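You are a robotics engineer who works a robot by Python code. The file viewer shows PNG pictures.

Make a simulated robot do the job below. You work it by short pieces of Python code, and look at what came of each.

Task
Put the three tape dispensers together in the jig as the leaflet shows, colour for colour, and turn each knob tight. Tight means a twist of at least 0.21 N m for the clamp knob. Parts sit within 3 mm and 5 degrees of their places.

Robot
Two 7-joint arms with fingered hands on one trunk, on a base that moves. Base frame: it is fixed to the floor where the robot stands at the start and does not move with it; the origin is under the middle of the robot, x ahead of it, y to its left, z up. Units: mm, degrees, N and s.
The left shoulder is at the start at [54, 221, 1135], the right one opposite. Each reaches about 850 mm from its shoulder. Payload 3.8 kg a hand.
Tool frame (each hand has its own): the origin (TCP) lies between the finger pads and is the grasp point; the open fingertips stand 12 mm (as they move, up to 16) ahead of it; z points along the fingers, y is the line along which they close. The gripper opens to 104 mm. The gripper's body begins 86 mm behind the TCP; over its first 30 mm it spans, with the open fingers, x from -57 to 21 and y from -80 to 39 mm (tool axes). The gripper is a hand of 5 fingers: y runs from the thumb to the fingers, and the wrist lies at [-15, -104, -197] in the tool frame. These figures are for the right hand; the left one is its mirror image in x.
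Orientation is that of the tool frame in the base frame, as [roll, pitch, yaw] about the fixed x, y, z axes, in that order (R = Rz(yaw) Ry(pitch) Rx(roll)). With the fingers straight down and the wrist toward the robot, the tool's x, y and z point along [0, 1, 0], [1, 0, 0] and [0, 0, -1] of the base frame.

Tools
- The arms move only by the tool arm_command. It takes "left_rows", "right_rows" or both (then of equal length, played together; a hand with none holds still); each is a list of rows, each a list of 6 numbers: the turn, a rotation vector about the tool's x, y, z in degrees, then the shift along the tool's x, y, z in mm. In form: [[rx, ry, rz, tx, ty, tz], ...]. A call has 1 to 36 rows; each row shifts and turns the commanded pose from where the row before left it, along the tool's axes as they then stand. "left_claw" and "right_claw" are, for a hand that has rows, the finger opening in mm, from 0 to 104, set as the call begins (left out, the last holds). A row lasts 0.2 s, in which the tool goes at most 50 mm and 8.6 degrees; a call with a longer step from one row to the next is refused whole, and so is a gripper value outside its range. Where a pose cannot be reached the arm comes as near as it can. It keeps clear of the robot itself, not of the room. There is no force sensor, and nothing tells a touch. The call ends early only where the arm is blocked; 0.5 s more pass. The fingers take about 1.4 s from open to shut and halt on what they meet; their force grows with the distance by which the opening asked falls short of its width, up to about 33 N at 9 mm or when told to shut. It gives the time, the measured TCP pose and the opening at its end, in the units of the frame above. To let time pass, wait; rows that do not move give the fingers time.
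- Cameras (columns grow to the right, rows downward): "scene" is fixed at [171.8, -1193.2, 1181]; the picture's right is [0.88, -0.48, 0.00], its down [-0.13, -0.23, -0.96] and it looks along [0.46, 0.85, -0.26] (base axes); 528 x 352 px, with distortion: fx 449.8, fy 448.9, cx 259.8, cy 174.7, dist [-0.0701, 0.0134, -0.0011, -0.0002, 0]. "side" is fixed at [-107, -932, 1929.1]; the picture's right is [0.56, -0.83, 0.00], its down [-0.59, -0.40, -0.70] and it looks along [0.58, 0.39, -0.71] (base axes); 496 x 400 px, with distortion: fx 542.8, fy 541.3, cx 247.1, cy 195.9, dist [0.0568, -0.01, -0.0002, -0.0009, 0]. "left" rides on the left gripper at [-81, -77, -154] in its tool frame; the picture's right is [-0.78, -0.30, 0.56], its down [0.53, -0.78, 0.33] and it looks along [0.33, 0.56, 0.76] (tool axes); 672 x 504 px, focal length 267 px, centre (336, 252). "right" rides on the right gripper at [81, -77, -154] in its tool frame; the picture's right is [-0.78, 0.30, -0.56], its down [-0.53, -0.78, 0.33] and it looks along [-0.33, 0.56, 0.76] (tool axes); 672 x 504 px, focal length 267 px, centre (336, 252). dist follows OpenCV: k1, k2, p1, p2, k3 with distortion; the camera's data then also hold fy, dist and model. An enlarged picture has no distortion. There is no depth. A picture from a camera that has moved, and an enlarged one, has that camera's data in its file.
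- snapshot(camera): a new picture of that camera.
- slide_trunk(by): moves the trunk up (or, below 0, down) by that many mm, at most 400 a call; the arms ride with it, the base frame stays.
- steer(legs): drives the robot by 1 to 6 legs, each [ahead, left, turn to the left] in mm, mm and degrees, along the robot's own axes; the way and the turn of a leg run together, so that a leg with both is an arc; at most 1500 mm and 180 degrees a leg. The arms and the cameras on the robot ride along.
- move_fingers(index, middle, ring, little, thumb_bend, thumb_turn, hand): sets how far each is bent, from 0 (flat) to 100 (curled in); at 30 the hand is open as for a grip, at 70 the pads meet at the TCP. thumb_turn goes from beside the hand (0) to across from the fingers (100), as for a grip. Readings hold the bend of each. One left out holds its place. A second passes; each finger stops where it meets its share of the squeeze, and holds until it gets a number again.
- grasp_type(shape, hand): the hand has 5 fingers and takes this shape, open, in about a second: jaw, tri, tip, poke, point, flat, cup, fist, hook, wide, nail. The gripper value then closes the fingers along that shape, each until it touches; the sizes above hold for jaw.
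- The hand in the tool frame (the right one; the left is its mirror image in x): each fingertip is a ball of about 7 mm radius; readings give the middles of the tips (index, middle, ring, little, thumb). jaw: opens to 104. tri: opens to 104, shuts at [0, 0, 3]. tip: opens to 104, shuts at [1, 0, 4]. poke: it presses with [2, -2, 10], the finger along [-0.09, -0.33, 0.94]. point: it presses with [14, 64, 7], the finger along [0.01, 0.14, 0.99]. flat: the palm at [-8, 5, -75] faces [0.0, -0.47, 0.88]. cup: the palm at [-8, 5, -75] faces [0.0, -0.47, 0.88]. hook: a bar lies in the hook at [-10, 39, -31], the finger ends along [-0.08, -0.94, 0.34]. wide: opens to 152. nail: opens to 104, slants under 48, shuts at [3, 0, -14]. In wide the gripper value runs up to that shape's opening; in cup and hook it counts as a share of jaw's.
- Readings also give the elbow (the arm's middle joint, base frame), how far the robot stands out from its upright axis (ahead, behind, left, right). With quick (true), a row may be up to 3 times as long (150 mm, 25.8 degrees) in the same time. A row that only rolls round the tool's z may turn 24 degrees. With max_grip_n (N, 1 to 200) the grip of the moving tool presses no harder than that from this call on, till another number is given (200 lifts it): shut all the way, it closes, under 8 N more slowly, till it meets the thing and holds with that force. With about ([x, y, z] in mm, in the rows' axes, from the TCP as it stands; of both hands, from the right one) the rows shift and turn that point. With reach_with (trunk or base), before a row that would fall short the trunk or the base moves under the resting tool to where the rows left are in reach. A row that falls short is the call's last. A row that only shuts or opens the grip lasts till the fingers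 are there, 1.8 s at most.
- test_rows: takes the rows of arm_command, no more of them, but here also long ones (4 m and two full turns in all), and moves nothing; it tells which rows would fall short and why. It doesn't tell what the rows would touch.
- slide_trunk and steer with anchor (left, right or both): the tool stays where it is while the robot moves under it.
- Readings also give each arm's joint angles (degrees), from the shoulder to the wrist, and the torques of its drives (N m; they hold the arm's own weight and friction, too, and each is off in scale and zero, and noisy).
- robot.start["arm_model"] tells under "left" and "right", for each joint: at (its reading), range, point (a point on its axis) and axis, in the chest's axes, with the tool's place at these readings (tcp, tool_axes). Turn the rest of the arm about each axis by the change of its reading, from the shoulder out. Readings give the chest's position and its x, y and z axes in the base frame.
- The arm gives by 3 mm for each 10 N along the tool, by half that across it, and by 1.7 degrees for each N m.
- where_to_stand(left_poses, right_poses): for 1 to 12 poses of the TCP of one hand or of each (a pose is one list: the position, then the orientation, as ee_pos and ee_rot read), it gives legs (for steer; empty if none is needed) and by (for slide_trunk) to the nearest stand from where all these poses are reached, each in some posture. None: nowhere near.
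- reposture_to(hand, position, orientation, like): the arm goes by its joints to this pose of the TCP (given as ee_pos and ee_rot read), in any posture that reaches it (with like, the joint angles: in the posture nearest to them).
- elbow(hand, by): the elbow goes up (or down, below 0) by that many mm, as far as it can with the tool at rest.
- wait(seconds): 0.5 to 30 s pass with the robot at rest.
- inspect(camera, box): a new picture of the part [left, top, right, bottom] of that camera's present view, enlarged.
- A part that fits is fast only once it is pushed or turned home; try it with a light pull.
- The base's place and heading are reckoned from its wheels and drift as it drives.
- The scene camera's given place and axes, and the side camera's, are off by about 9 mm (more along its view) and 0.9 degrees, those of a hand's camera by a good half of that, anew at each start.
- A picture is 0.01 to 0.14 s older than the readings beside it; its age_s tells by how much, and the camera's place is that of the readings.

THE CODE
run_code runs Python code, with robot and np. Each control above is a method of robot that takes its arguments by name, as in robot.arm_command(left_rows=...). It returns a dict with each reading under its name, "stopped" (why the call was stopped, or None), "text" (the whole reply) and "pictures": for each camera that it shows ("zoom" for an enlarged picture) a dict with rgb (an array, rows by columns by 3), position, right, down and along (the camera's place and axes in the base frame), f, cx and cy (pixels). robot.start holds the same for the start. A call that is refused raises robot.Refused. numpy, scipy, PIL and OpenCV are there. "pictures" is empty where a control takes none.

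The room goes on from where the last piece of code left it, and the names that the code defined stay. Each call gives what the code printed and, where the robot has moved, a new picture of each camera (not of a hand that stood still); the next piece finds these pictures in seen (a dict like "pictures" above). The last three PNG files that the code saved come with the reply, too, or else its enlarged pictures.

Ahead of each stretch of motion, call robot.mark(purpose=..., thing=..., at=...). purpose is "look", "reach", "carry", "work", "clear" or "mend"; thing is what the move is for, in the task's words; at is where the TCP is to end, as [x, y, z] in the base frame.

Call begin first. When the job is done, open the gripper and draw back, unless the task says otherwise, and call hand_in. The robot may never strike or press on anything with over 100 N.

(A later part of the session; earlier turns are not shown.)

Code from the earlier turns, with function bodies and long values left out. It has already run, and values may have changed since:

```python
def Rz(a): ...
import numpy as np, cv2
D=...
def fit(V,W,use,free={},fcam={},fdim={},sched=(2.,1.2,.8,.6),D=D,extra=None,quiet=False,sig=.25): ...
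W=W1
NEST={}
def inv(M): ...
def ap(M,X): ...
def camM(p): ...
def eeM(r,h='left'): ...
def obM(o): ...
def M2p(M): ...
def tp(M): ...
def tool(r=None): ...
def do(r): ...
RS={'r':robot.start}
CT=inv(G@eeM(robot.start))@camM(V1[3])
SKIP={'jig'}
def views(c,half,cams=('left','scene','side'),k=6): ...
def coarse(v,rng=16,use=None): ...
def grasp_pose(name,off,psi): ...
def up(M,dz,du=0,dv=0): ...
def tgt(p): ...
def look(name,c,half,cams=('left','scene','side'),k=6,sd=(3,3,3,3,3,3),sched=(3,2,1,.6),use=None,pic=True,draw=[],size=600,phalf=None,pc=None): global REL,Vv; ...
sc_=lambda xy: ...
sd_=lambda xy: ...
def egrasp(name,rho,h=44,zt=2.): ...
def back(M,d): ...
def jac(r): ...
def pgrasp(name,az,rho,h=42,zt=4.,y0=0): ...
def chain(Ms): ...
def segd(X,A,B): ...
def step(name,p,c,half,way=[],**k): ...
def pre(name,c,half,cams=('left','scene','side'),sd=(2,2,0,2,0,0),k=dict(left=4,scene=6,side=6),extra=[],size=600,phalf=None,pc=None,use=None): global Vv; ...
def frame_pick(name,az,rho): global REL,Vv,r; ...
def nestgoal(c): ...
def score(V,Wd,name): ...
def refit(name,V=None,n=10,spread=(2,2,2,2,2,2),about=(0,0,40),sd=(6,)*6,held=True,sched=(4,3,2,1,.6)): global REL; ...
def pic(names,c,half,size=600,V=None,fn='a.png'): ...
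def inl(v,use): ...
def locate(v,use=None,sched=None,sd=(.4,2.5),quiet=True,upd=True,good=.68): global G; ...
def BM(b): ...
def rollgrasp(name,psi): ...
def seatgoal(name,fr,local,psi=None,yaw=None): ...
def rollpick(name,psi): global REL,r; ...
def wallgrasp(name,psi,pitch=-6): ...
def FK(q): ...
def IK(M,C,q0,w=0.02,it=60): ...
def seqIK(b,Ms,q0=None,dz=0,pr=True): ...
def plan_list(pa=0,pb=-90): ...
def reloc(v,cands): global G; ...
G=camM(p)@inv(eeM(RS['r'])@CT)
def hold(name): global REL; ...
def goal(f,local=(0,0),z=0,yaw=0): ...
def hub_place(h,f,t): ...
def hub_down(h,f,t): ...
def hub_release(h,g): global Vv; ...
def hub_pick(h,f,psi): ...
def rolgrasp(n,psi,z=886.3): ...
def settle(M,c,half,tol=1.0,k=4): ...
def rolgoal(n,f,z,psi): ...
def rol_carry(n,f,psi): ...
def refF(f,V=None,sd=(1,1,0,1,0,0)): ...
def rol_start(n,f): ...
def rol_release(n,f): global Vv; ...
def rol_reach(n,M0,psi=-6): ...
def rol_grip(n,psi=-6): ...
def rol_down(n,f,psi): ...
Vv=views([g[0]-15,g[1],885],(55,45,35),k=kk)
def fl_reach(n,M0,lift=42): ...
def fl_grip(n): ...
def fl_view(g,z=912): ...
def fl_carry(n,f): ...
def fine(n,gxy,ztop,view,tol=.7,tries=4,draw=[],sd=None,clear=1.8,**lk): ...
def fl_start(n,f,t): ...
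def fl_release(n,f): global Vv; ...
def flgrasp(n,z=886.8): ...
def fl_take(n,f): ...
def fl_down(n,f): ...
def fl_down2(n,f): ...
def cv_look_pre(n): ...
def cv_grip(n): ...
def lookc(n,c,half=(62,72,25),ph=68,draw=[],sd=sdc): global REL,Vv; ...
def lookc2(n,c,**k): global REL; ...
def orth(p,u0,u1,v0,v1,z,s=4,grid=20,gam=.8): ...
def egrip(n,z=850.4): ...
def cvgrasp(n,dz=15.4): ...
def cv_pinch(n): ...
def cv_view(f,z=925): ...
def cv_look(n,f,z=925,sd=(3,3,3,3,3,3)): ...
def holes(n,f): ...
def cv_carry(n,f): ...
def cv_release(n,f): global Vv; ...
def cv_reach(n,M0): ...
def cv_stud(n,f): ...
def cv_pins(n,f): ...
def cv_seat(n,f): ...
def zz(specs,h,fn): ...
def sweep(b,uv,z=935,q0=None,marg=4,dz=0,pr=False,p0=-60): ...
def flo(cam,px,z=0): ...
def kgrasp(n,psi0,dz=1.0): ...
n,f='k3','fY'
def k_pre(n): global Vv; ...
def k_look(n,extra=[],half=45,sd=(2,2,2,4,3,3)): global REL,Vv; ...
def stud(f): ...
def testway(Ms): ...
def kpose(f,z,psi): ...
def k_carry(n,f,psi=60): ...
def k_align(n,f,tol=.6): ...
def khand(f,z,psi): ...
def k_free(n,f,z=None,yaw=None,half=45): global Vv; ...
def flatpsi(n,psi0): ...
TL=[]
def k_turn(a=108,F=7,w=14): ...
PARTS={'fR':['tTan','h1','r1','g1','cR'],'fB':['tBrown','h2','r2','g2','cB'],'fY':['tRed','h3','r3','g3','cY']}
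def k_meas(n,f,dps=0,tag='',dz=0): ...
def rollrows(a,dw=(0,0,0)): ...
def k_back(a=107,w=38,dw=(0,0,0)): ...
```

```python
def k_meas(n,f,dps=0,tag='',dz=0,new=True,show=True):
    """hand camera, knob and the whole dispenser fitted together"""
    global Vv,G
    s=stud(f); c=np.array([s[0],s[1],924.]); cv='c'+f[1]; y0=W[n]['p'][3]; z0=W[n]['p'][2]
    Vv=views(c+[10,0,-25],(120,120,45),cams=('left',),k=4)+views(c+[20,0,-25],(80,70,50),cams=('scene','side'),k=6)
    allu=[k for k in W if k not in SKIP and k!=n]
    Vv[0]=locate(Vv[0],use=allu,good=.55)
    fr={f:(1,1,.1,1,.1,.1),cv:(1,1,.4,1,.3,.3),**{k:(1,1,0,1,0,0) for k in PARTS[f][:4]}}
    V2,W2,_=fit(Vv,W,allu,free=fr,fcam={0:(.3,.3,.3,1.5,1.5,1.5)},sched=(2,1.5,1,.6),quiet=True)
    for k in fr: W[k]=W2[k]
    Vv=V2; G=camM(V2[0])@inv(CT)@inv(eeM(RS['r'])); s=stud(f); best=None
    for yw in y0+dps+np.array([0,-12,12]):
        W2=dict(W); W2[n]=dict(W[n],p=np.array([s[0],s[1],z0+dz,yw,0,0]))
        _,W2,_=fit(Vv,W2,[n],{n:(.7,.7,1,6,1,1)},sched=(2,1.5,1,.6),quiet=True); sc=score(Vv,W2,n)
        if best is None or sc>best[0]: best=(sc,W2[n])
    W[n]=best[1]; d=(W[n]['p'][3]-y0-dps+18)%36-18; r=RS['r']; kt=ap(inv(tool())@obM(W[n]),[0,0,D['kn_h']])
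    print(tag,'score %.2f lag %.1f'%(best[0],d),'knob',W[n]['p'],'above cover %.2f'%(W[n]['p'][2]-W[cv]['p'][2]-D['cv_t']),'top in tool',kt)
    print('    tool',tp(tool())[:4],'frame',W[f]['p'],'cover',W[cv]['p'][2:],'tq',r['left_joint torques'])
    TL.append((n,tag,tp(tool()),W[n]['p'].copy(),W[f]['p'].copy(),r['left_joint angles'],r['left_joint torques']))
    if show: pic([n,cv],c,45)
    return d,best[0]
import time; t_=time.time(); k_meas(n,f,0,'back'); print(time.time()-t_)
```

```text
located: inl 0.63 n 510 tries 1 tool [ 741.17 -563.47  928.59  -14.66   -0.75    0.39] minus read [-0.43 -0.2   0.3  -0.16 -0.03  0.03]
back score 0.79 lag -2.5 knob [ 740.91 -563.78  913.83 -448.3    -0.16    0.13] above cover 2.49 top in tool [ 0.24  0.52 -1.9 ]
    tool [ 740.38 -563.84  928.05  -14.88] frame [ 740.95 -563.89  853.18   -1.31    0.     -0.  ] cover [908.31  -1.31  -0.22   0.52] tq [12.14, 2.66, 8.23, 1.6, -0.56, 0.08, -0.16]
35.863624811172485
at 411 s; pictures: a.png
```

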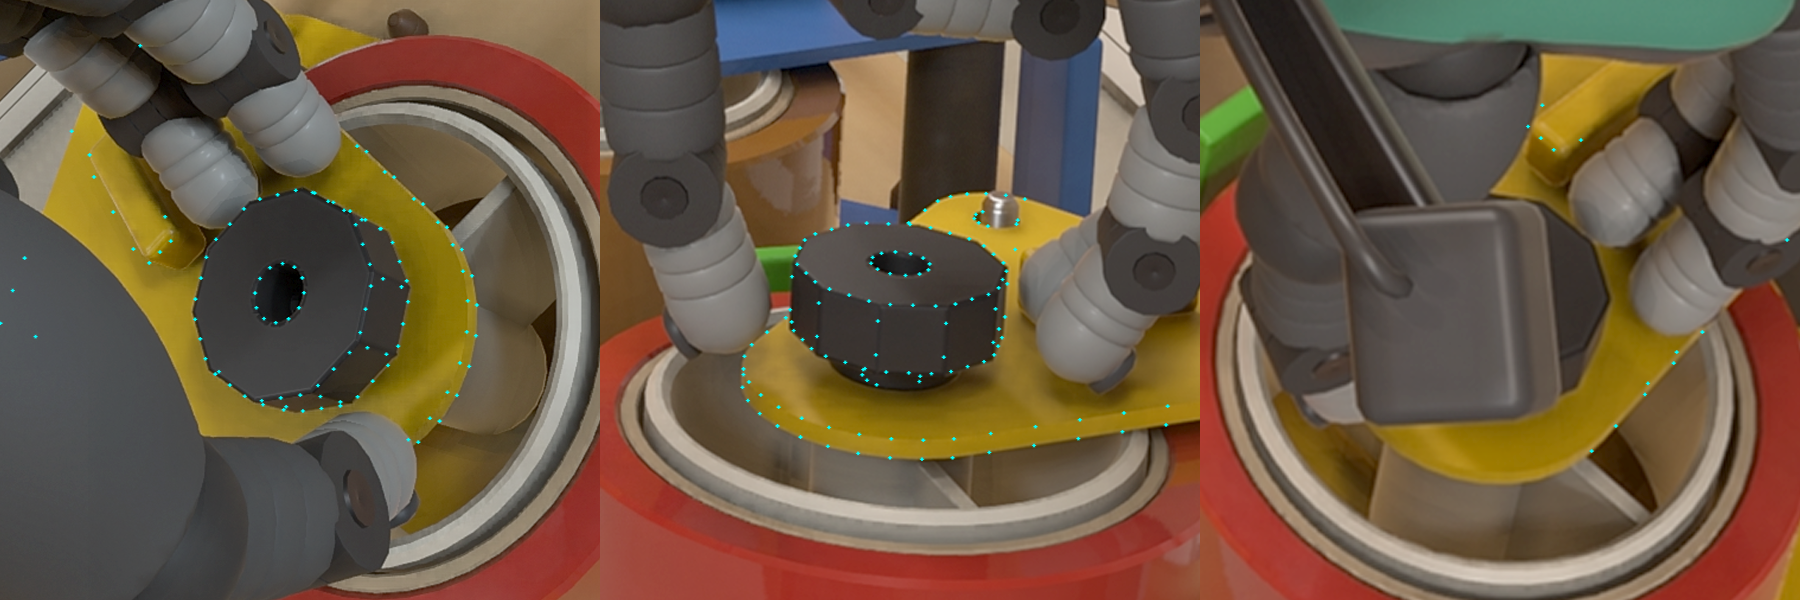

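```python
def k_cycle(n,f,a=107,F=7,meas=True):
    """one stroke and the roll back, from the open start pose"""
    zt=W[n]['p'][2]+D['kn_h']-1.25*a/360; nest=np.array(NEST[f][:2]) if isinstance(NEST,dict) and f in NEST else NS[f]
    want=np.r_[.5*(nest+W[n]['p'][:2])+[-.5,-.3],max(zt-1.0,927.3)]; e=want-PS['p']
    k_turn(a,F); tq=RS['r']['left_joint torques']; dw=np.clip(e*.7+[0,0,1.25*a/360],-1.5,1.5); dw[:2]*=np.abs(dw[:2])>.25
    k_back(a,dw=dw); PS['p']=PS['p']+dw-[0,0,1.25*a/360]; print('   end-of-stroke torques',tq,'shift',dw)
    if meas: out=k_meas(n,f,-a,'back',dz=-1.25*a/360); PS['p']=tool()[:3,3].copy(); return out
    p=W[n]['p'].copy(); p[3]-=a; p[2]-=1.25*a/360; W[n]=dict(W[n],p=p)
NS={'fR':np.array([741.2,-263.4]),'fB':np.array([741.5,-413.75]),'fY':np.array([741.75,-564.1])}
print(NEST); PS={'p':tool()[:3,3].copy()}
for i in range(3):
    d,sc=k_cycle(n,f)
    if abs(d)>12 or sc<.55: break
```

```text
{'R': array([ 741.18, -263.43,    0.15]), 'B': array([ 741.46, -413.75,    0.15]), 'Y': array([ 741.75, -564.06,    0.15])}
t 413.0 stopped None tool [ 740.65 -564.08  927.65 -121.88   -0.66    0.27] gap 28.3 elbow [ 547.86 -278.34 1173.54] q [65.7, 45.8, -69.0, 61.8, 110.8, -77.0, -85.7]
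t 415.9 stopped None tool [ 740.72 -564.25  929.85  -14.98   -0.41    0.  ] gap 39.7 elbow [ 522.58 -218.47 1158.46] q [53.3, 56.9, -66.0, 104.3, 34.3, -67.8, 66.3]
   end-of-stroke torques [15.69, 1.5, 7.7, 2.43, 1.2, -0.29, -0.02] shift [ 0.31 -0.28  0.74]
located: inl 0.64 n 506 tries 1 tool [ 741.8  -564.64  929.32  -14.97   -0.64    0.21] minus read [ 1.08 -0.38 -0.53  0.01 -0.23  0.21]
back score 0.81 lag 6.4 knob [ 741.04 -563.85  913.45 -548.9    -0.27    0.09] above cover 2.12 top in tool [ 1.48 -0.52 -0.64]
    tool [ 741.18 -565.34  928.94  -15.11] frame [ 740.97 -564.13  853.21   -1.08    0.02   -0.  ] cover [908.31  -1.3   -0.22   0.49] tq [12.3, 3.16, 8.37, 2.01, -0.55, 0.12, -0.12]
t 418.3 stopped None tool [ 741.49 -565.37  926.04 -122.01   -0.71    0.04] gap 25.4 elbow [ 551.17 -281.83 1163.95] q [63.5, 44.9, -64.2, 61.6, 107.5, -78.9, -85.1]
t 420.9 stopped None tool [ 741.82 -565.8   925.74  -14.91   -0.73    0.05] gap 38.1 elbow [ 518.68 -216.2  1143.29] q [47.8, 55.8, -58.9, 104.7, 32.7, -69.3, 63.9]
   end-of-stroke torques [15.53, 1.67, 7.59, 2.59, 0.89, 0.07, -0.11] shift [-0.    0.75 -0.14]
located: inl 0.56 n 531 tries 4 tool [ 741.29 -563.52  927.42  -15.12   -0.66   -0.12] minus read [-0.53  2.28  1.67 -0.21  0.08 -0.17]
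back score 0.80 lag 5.0 knob [ 742.36 -564.9   913.14 -650.88   -0.46    0.06] above cover 1.77 top in tool [-0.82  1.36 -1.81]
    tool [ 741.27 -563.64  927.44  -15.12] frame [ 741.99 -564.91  853.22    0.28    0.06    0.02] cover [908.35   0.19  -0.24   0.46] tq [11.99, 3.92, 8.2, 2.24, -0.69, 0.19, -0.17]
t 423.1 stopped None tool [ 741.55 -563.14  929.84 -122.62   -0.68    0.18] gap 26.6 elbow [ 551.21 -282.46 1158.24] q [60.8, 43.8, -59.2, 61.4, 104.2, -80.9, -85.0]
t 425.8 stopped None tool [ 741.7  -563.3   930.14  -14.82   -0.42   -0.05] gap 37.8 elbow [ 508.92 -219.96 1128.52] q [41.4, 52.8, -50.8, 104.5, 30.1, -71.9, 60.3]
   end-of-stroke torques [14.49, 2.22, 6.82, 2.55, 1.0, -0.74, -0.01] shift [ 0.   -0.81  0.69]
located: inl 0.70 n 496 tries 1 tool [ 742.1  -565.32  928.75  -14.87   -0.35    0.34] minus read [ 0.4  -2.02 -1.39 -0.05  0.07  0.39]
back score 0.80 lag 1.7 knob [ 740.79 -564.11  912.81 -756.13   -0.41   -0.  ] above cover 1.43 top in tool [ 0.44 -0.19 -0.75]
    tool [ 740.85 -564.48  928.2   -15.42] frame [ 740.82 -564.16  853.27    0.39    0.08   -0.02] cover [908.36   0.3   -0.28   0.46] tq [11.24, 4.38, 8.05, 2.92, -0.68, 0.27, -0.09]
at 426 s; pictures: scene, side, a.png
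```

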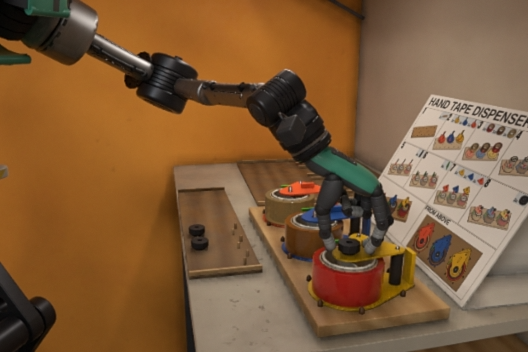

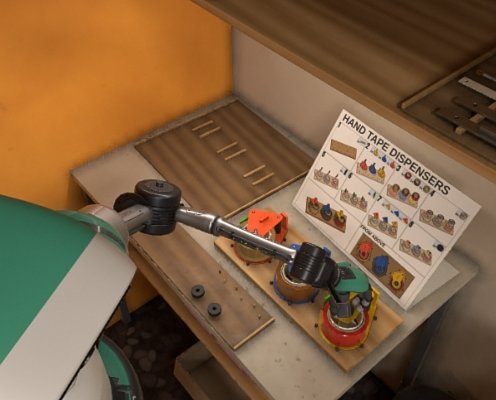

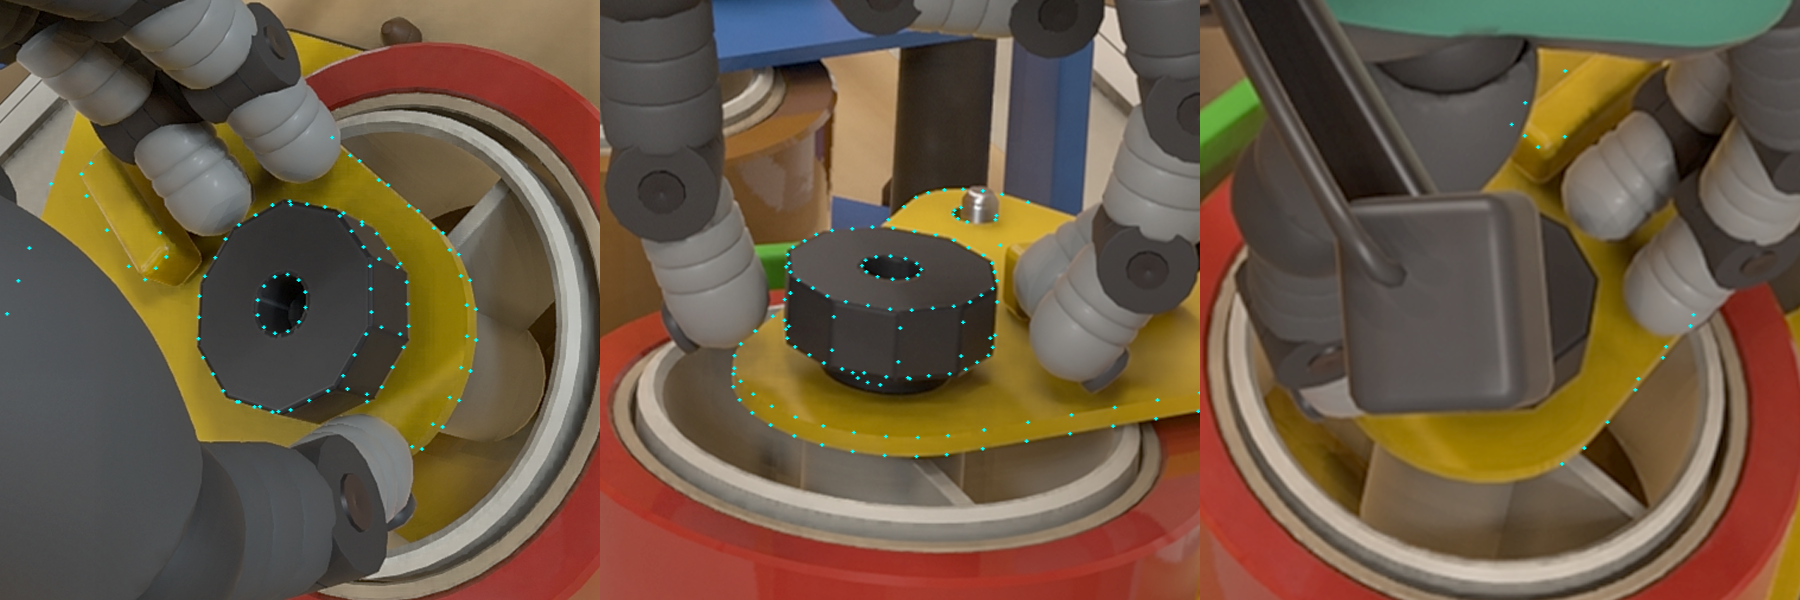

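```python
for i in range(3):
    d,sc=k_cycle(n,f)
    if abs(d)>12 or sc<.55 or W[n]['p'][2]-W['c'+f[1]]['p'][2]-D['cv_t']<.45: break
```

```text
t 427.9 stopped None tool [ 740.28 -564.32  926.2  -122.92   -0.48    0.28] gap 28.1 elbow [ 547.87 -285.53 1143.34] q [57.0, 42.1, -51.6, 61.7, 98.8, -83.4, -84.1]
t 430.5 stopped None tool [ 739.   -563.43  925.1   -15.92   -0.42    0.07] gap 38.7 elbow [ 501.8  -221.29 1101.41] q [34.7, 49.1, -41.9, 104.7, 27.0, -74.0, 55.4]
   end-of-stroke torques [14.61, 1.94, 6.69, 3.36, 1.18, -0.48, -0.06] shift [-0.    0.   -0.07]
located: inl 0.76 n 520 tries 1 tool [ 739.95 -563.25  926.99  -15.14   -0.31   -0.1 ] minus read [ 0.95  0.18  1.89  0.79  0.12 -0.17]
back score 0.81 lag 2.5 knob [ 740.91 -564.3   912.43 -860.63   -0.53    0.13] above cover 1.05 top in tool [-0.38  1.1  -1.57]
    tool [ 739.99 -563.5   926.98  -15.09] frame [ 740.96 -564.39  853.3     0.34    0.09   -0.02] cover [908.35   0.11  -0.25   0.49] tq [11.0, 5.1, 7.92, 3.69, -0.53, 0.4, -0.04]
t 432.6 stopped None tool [ 741.17 -563.27  927.38 -121.79   -0.29    0.3 ] gap 25.4 elbow [ 543.07 -296.87 1133.59] q [54.6, 40.2, -45.8, 61.2, 94.4, -85.9, -83.7]
t 435.1 stopped None tool [ 741.89 -565.04  928.98  -14.69   -0.29   -0.34] gap 37.4 elbow [ 490.57 -233.43 1097.29] q [32.4, 46.9, -38.4, 104.4, 25.3, -75.0, 53.5]
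   end-of-stroke torques [15.55, 2.98, 6.94, 3.69, 0.96, 0.16, -0.15] shift [ 0.59 -0.7   0.59]
located: inl 0.79 n 501 tries 1 tool [ 741.25 -564.52  927.42  -15.62   -0.61    0.08] minus read [-0.64  0.52 -1.56 -0.93 -0.32  0.42]
back score 0.80 lag 6.3 knob [ 741.04 -564.47  912.03 -961.31   -0.57    0.23] above cover 0.69 top in tool [ 0.36 -0.36 -0.8 ]
    tool [ 741.36 -564.76  927.36  -15.58] frame [ 741.09 -564.49  853.31   -0.6     0.12   -0.  ] cover [908.32  -0.78  -0.27   0.47] tq [11.18, 4.65, 7.36, 3.98, -0.54, 0.35, -0.09]
t 437.2 stopped None tool [ 741.32 -564.67  926.36 -122.78   -0.79    0.3 ] gap 25.0 elbow [ 541.53 -292.12 1129.22] q [53.4, 39.4, -43.2, 61.2, 92.6, -86.7, -84.0]
t 439.7 stopped None tool [ 740.17 -564.98  926.77  -15.88   -0.8     0.27] gap 37.9 elbow [ 498.44 -224.44 1094.76] q [32.7, 47.5, -39.1, 104.6, 25.8, -74.5, 53.9]
   end-of-stroke torques [15.89, 2.37, 6.86, 3.64, 0.88, 0.45, -0.24] shift [-0.32  0.    0.33]
located: inl 0.72 n 518 tries 1 tool [ 738.64 -565.02  927.64  -15.95   -0.75   -0.02] minus read [-1.53 -0.04  0.87 -0.07  0.05 -0.29]
back score 0.81 lag 8.2 knob [  742.15  -564.79   911.61 -1060.12    -0.08     0.46] above cover 0.24 top in tool [ 1.42  2.37 -0.08]
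    tool [ 739.61 -565.5   927.66  -15.54] frame [ 742.08 -564.86  853.33    0.3     0.15   -0.02] cover [908.34   0.22  -0.27   0.45] tq [11.1, 3.98, 7.74, 3.6, -0.63, 0.3, -0.05]
at 440 s; pictures: scene, side, a.png
```

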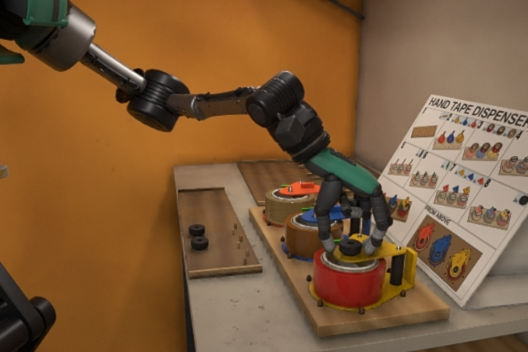

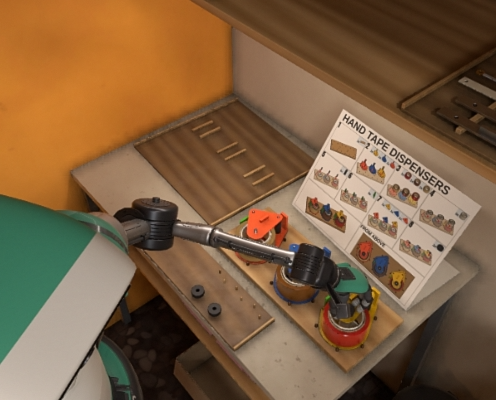

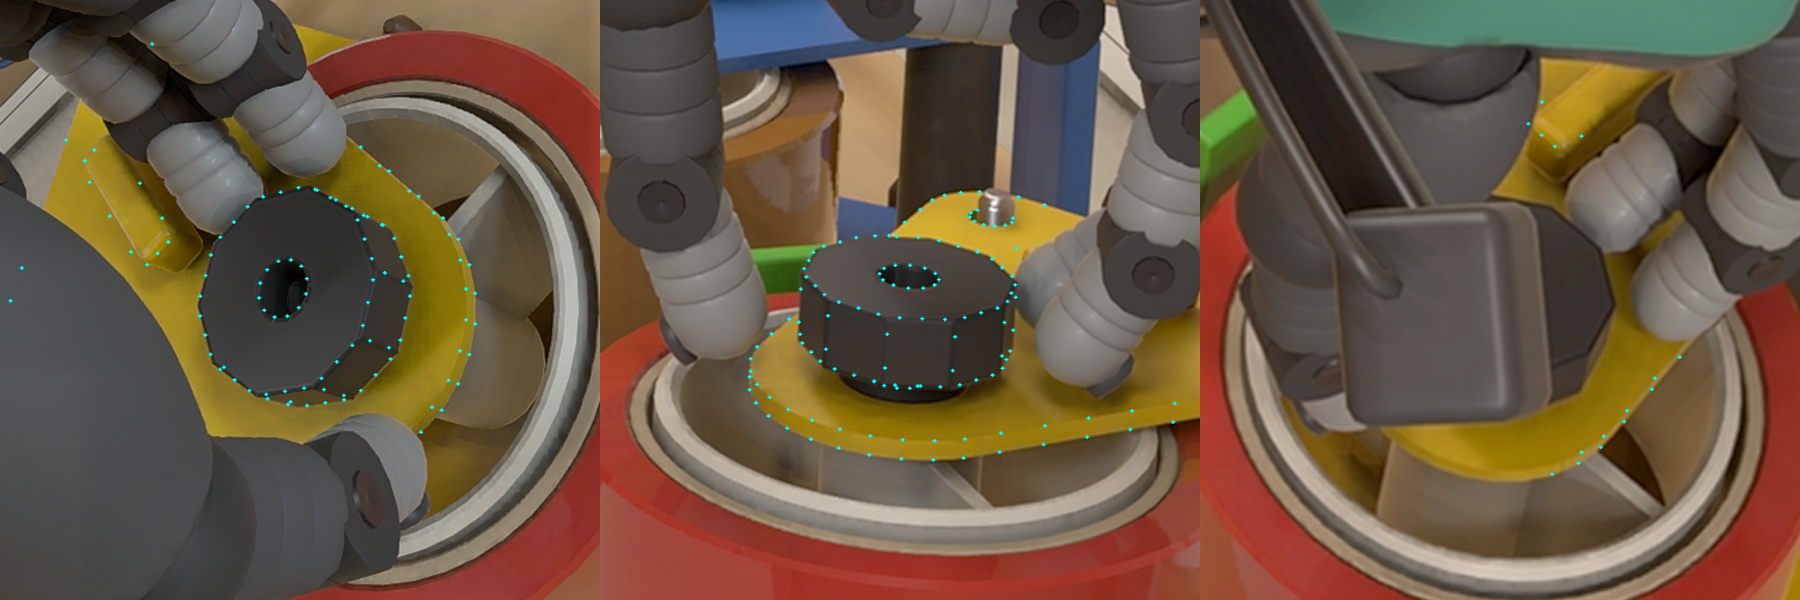

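```python
def jac():
    r=RS['r']; q=np.array(r['left_joint angles']); Mq,P,A=FK(q); return Mq,P,A
def k_step(n,f,a,F=None,w=None,dw=(0,0,0),tag='step',close=False):
    rows=([[0]*6] if close else [])+rollrows(a,dw); kw={}
    if F: kw['max_grip_n']=F
    if w is not None: kw['left_claw']=w
    p0=tp(tool())[3]; r=do(robot.arm_command(left_rows=rows,**kw)); tq=[r['left_joint torques']]
    out=k_meas(n,f,-a,tag); print('    tips',r['left_fingertips'][:2],r['left_fingertips'][4],'hand turned %.1f'%(tp(tool())[3]-p0)); return out
R_=tool()[:3,:3]
do(robot.arm_command(left_rows=[[0,0,0,*map(float,R_.T@[1.7,.8,-.6])],[0]*6]+rollrows(40),left_claw=14,max_grip_n=10))
k_meas(n,f,-40,'step'); print(RS['r']['left_fingertips'])
```

```text
t 441.5 stopped None tool [ 743.23 -563.58  925.86  -55.34   -0.57   -0.21] gap 26.5 elbow [ 498.68 -201.27 1122.77] q [35.2, 55.0, -39.9, 97.4, 59.2, -54.7, 3.4]
located: inl 0.86 n 488 tries 1 tool [ 742.65 -563.05  925.38  -54.84   -0.34   -0.05] minus read [-0.58  0.53 -0.48  0.5   0.23  0.17]
step score 0.77 lag 2.6 knob [  742.07  -564.72   911.66 -1097.52    -0.23     0.55] above cover 0.20 top in tool [-1.48  1.1  -2.5 ]
    tool [ 742.8  -562.93  925.28  -54.83] frame [ 742.31 -564.61  853.33    0.13    0.17   -0.03] cover [908.44   0.04  -0.27   0.47] tq [12.02, 5.63, 9.0, 3.7, 0.01, 0.89, -0.08]
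[[-9.5, 19.8, 4.4], [9.1, 17.3, 4.0], [24.1, -6.2, -63.3], [35.9, -7.0, -68.6], [-1.0, -19.9, 1.6]]
at 442 s; pictures: scene, left, side, a.png
```

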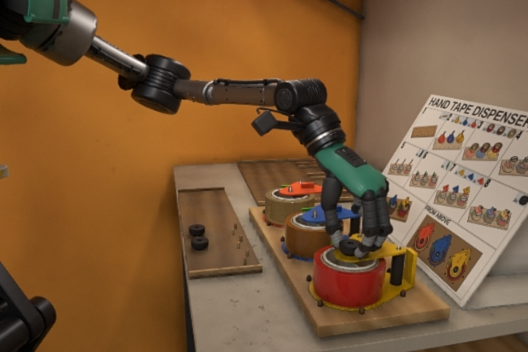

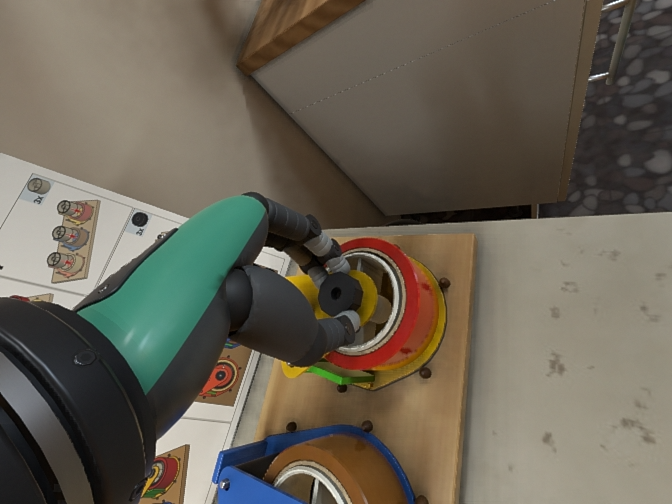

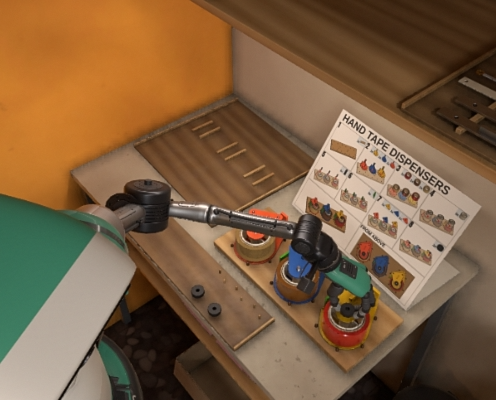

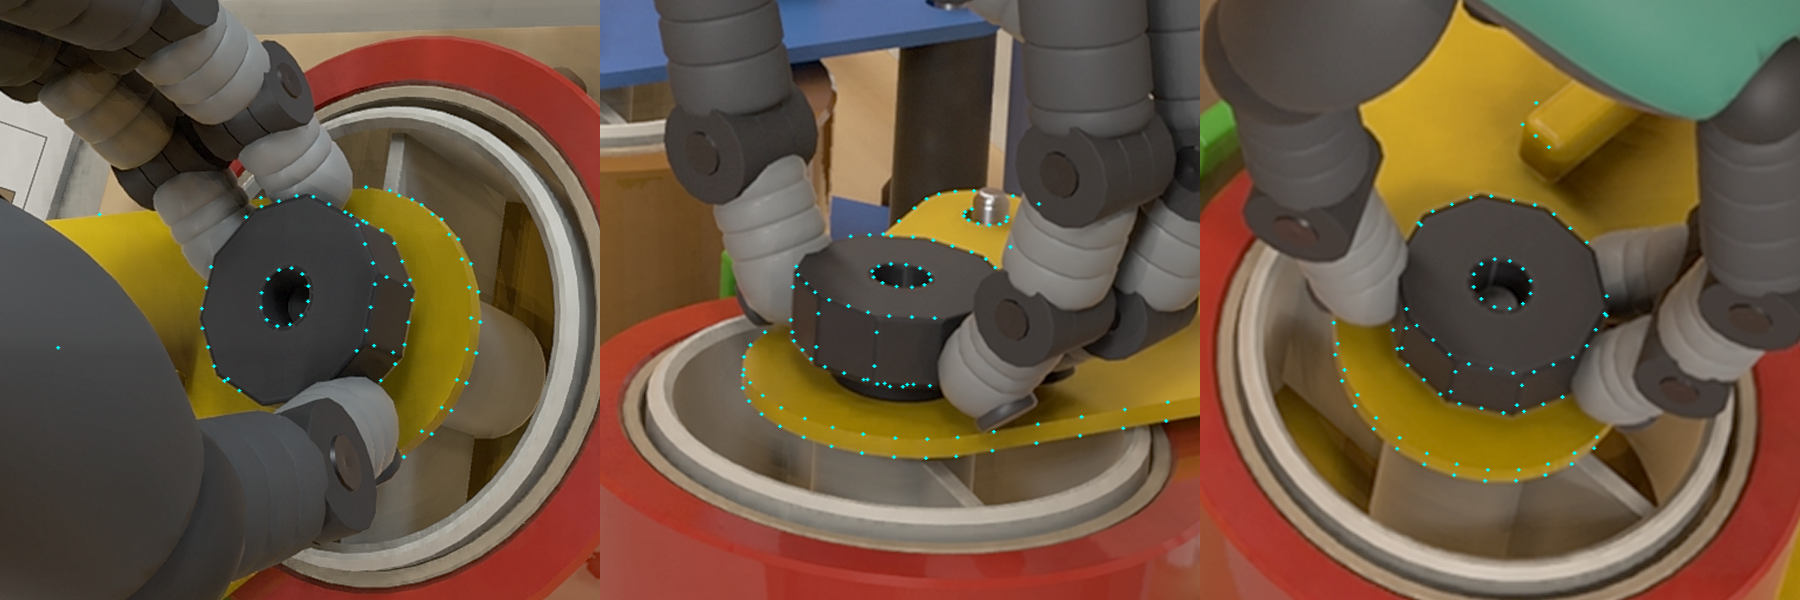

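```python
k_step(n,f,47,dw=(-.5,-.8,.8))
```

```text
t 442.4 stopped None tool [ 742.76 -563.15  925.78 -102.03    0.08    0.07] gap 25.0 elbow [ 526.37 -252.18 1129.58] q [47.7, 47.1, -43.5, 74.4, 91.9, -72.4, -62.4]
located: inl 0.71 n 464 tries 1 tool [ 743.78 -563.47  926.97 -101.71    0.36    0.14] minus read [ 1.02 -0.32  1.19  0.33  0.27  0.07]
step score 0.76 lag -0.4 knob [  741.45  -563.65   911.65 -1144.97     0.18     0.46] above cover 0.06 top in tool [-1.39  0.99 -1.72]
    tool [ 743.15 -563.01  926.06 -101.96] frame [ 741.72 -563.58  853.32   -1.15    0.17   -0.05] cover [908.56  -1.69  -0.18   0.45] tq [15.42, 4.11, 8.35, 3.69, 0.91, 0.29, -0.06]
    tips [[-9.5, 19.8, 4.4], [9.1, 17.3, 4.0]] [-1.6, -19.4, 3.4] hand turned -47.1
at 443 s; pictures: scene, left, side, a.png
```

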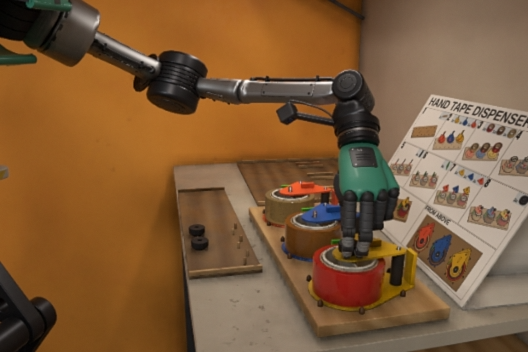

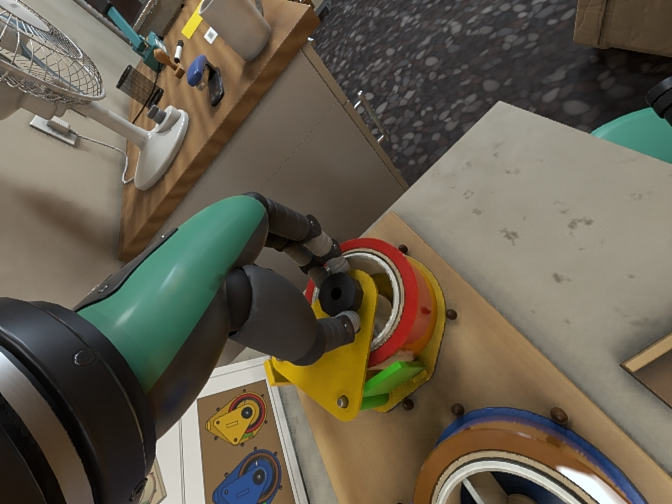

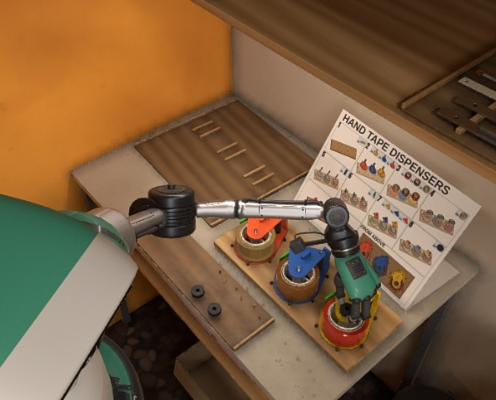

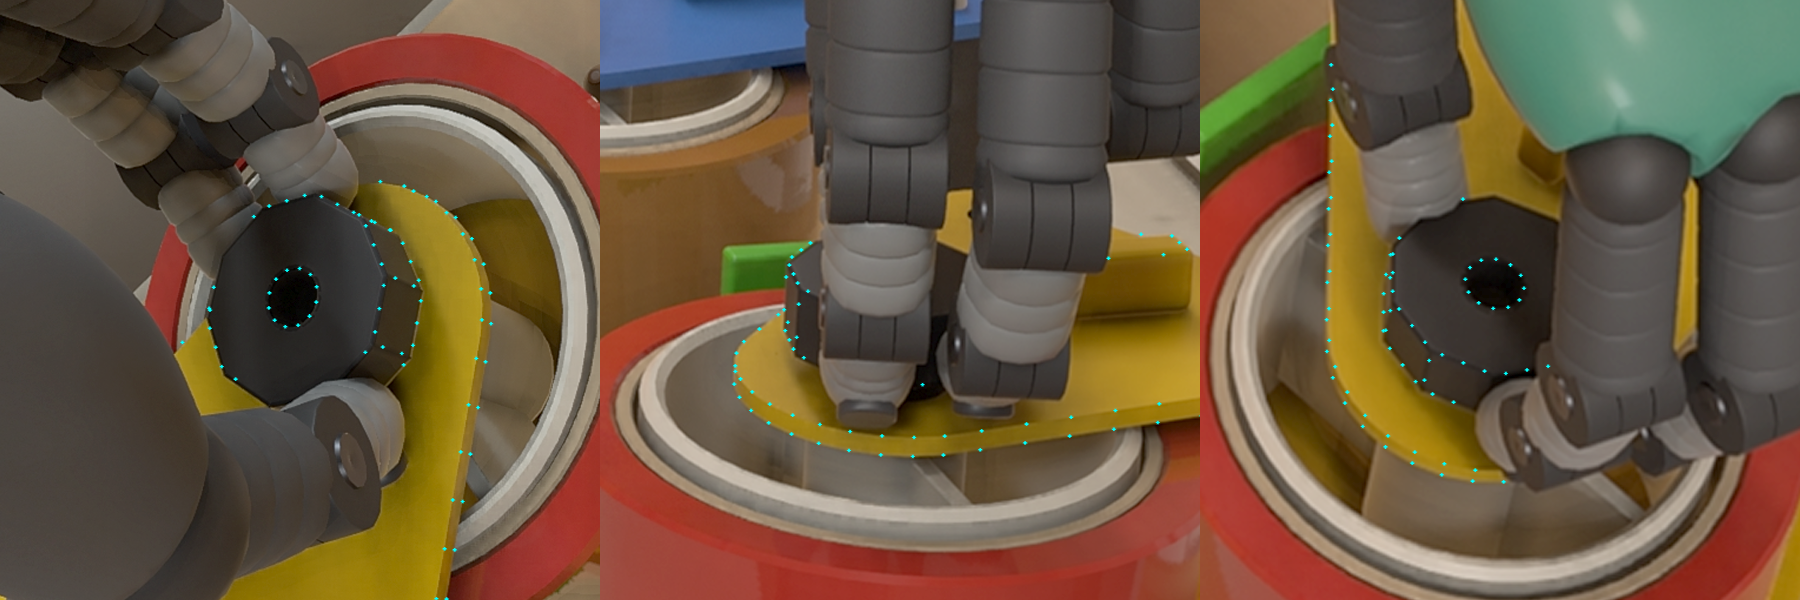

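```python
k_step(n,f,19,dw=(-.5,-.4,-.3))
```

```text
t 443.2 stopped None tool [ 741.2  -565.65  926.65 -121.06   -0.06    0.04] gap 24.9 elbow [ 536.32 -294.56 1136.06] q [54.4, 40.3, -45.4, 61.9, 94.0, -85.4, -82.8]
located: inl 0.74 n 552 tries 3 tool [ 743.27 -563.39  926.28 -120.87   -0.78   -0.19] minus read [ 2.08  2.26 -0.37  0.18 -0.72 -0.23]
step score 0.78 lag 0.1 knob [  741.36  -563.85   911.62 -1163.86     0.65     0.53] above cover -0.19 top in tool [-1.05  1.27 -1.25]
    tool [ 743.07 -563.5   926.49 -120.96] frame [ 741.43 -563.3   853.36   -1.68    0.19   -0.03] cover [908.79  -1.83  -0.13   0.49] tq [16.58, 3.02, 7.37, 3.54, 1.03, 0.06, -0.08]
    tips [[-9.5, 19.8, 4.4], [9.1, 17.3, 4.0]] [-0.9, -18.2, 2.7] hand turned -19.0
at 443 s; pictures: scene, left, side, a.png
```

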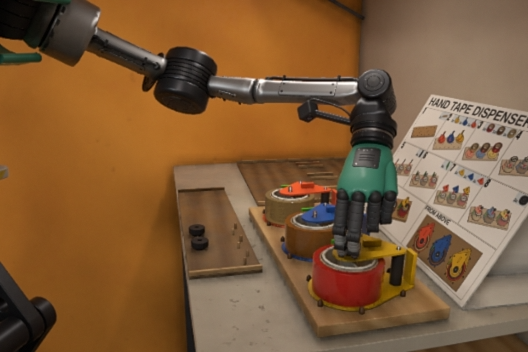

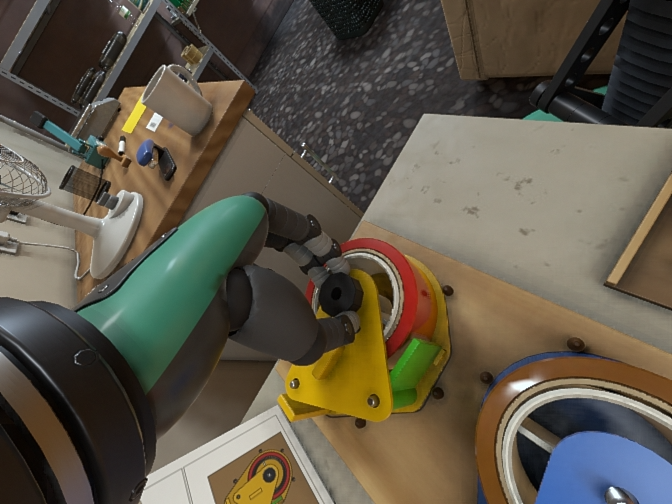

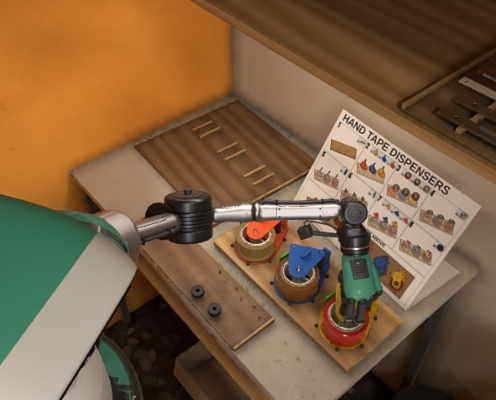

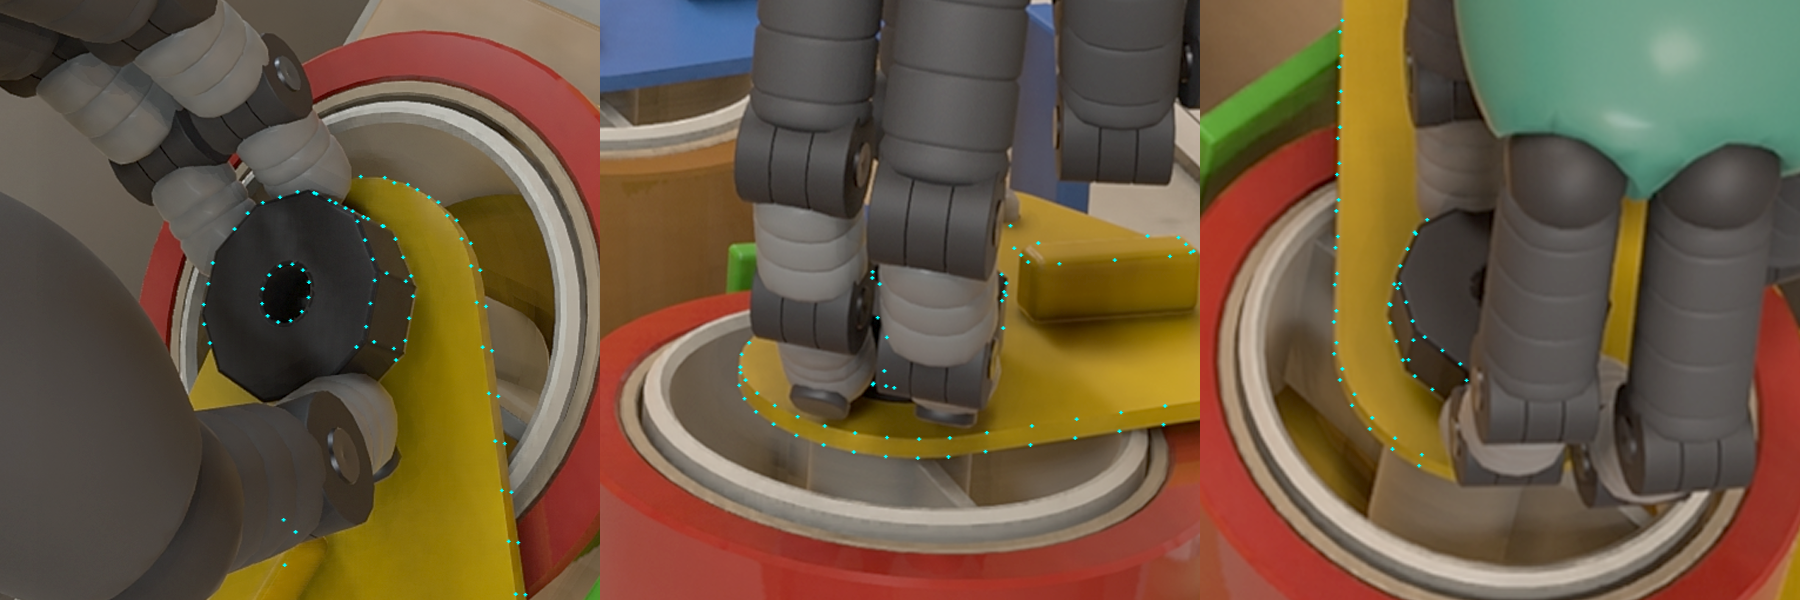

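```python
k_back(100,dw=(0,0,0)); k_meas(n,f,0,'back')
```

```text
t 446.1 stopped None tool [ 743.39 -562.77  927.39  -20.86   -0.94   -0.24] gap 39.3 elbow [ 495.28 -215.91 1108.85] q [36.2, 51.6, -43.5, 104.4, 31.4, -69.4, 50.5]
located: inl 0.77 n 527 tries 1 tool [ 742.11 -565.42  929.41  -20.68   -0.68    0.08] minus read [-1.28 -2.65  2.02  0.18  0.26  0.32]
back score 0.77 lag -2.2 knob [  740.69  -563.98   911.44 -1166.02    -0.27     0.26] above cover -0.05 top in tool [ 1.17 -1.35  1.58]
    tool [ 741.61 -565.46  929.16  -20.83] frame [ 740.88 -563.92  853.37   -1.36    0.18   -0.04] cover [908.46  -1.79  -0.04   0.27] tq [11.62, 4.21, 7.65, 3.09, -0.53, 0.3, -0.13]
at 446 s; pictures: scene, left, side, a.png
```

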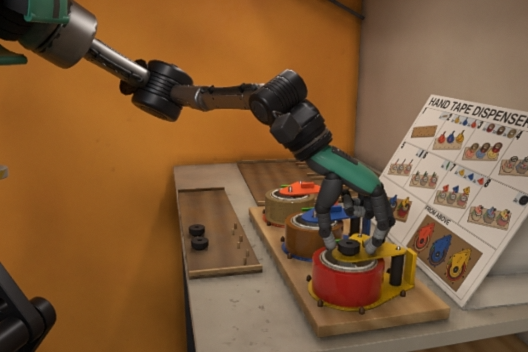

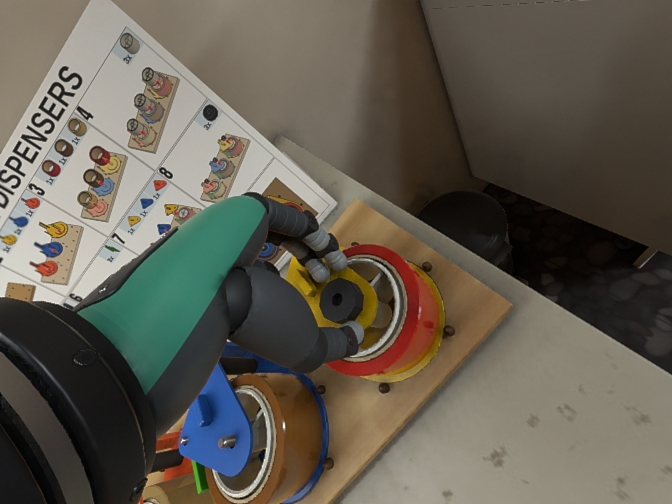

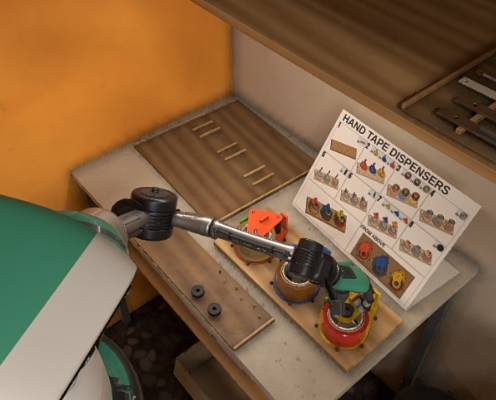

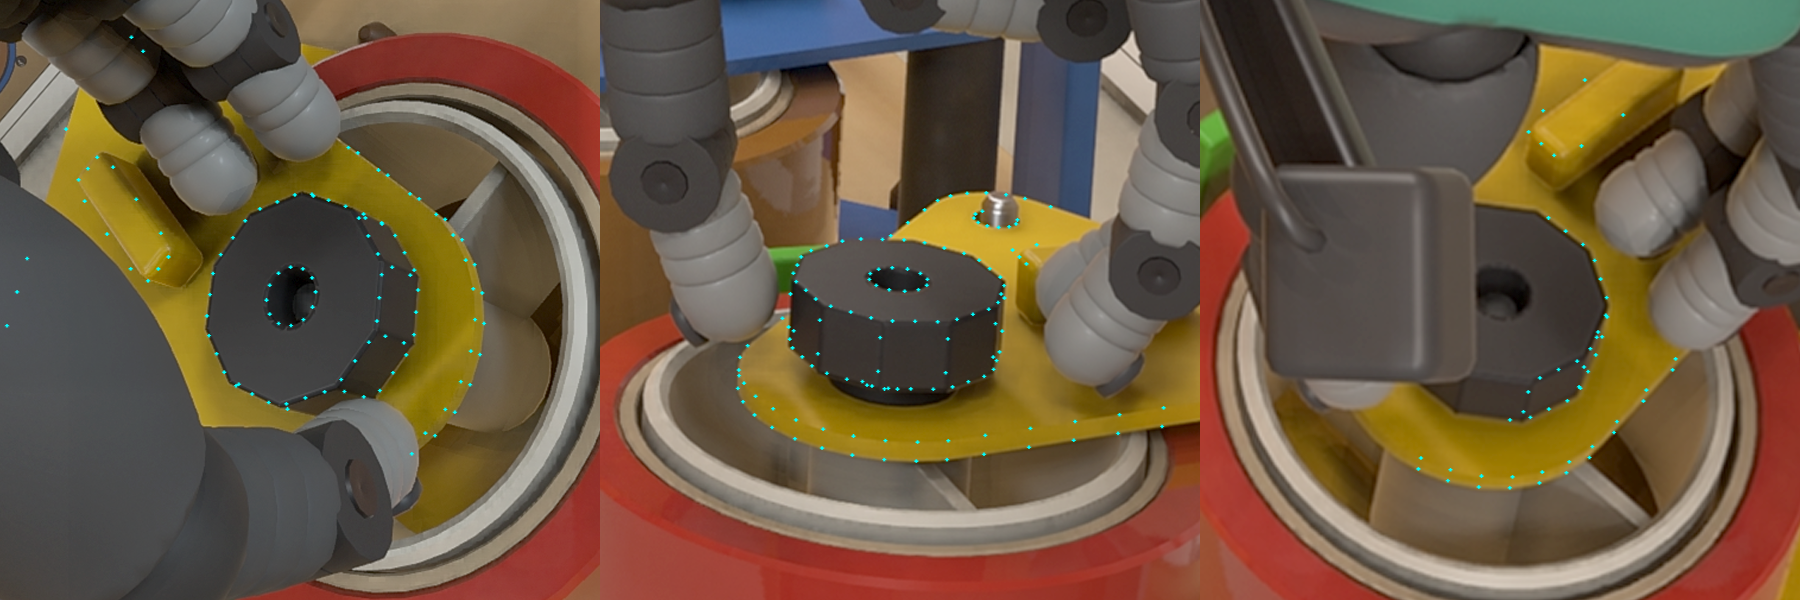

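```python
R_=tool()[:3,:3]
do(robot.arm_command(left_rows=[[0,0,0,*map(float,R_.T@[-.3,1.0,-1.6])],[0]*6]+rollrows(28),left_claw=14,max_grip_n=12))
k_meas(n,f,-28,'step'); print(RS['r']['left_fingertips'])
```

```text
t 447.3 stopped None tool [ 739.04 -563.39  927.56  -48.83   -0.39    0.24] gap 27.3 elbow [ 500.16 -204.76 1132.35] q [37.7, 56.7, -44.4, 99.5, 54.5, -54.5, 14.6]
located: inl 0.82 n 497 tries 1 tool [ 739.85 -563.28  925.39  -48.77   -0.11   -0.02] minus read [ 0.81  0.11 -2.17  0.06  0.28 -0.26]
step score 0.79 lag 14.5 knob [  741.05  -564.06   911.48 -1179.51    -0.17     0.51] above cover -0.01 top in tool [ 0.21  1.04 -2.27]
    tool [ 740.35 -563.37  925.33  -48.64] frame [ 741.3  -563.78  853.37   -1.3     0.21   -0.03] cover [908.46  -1.75   0.04   0.26] tq [11.38, 5.5, 9.43, 2.96, -0.11, 1.19, -0.11]
[[-7.5, 18.3, 3.0], [9.0, 19.1, 2.4], [24.9, -7.0, -61.4], [36.0, -7.8, -67.4], [-2.2, -20.1, 2.9]]
at 447 s; pictures: scene, left, side, a.png
```

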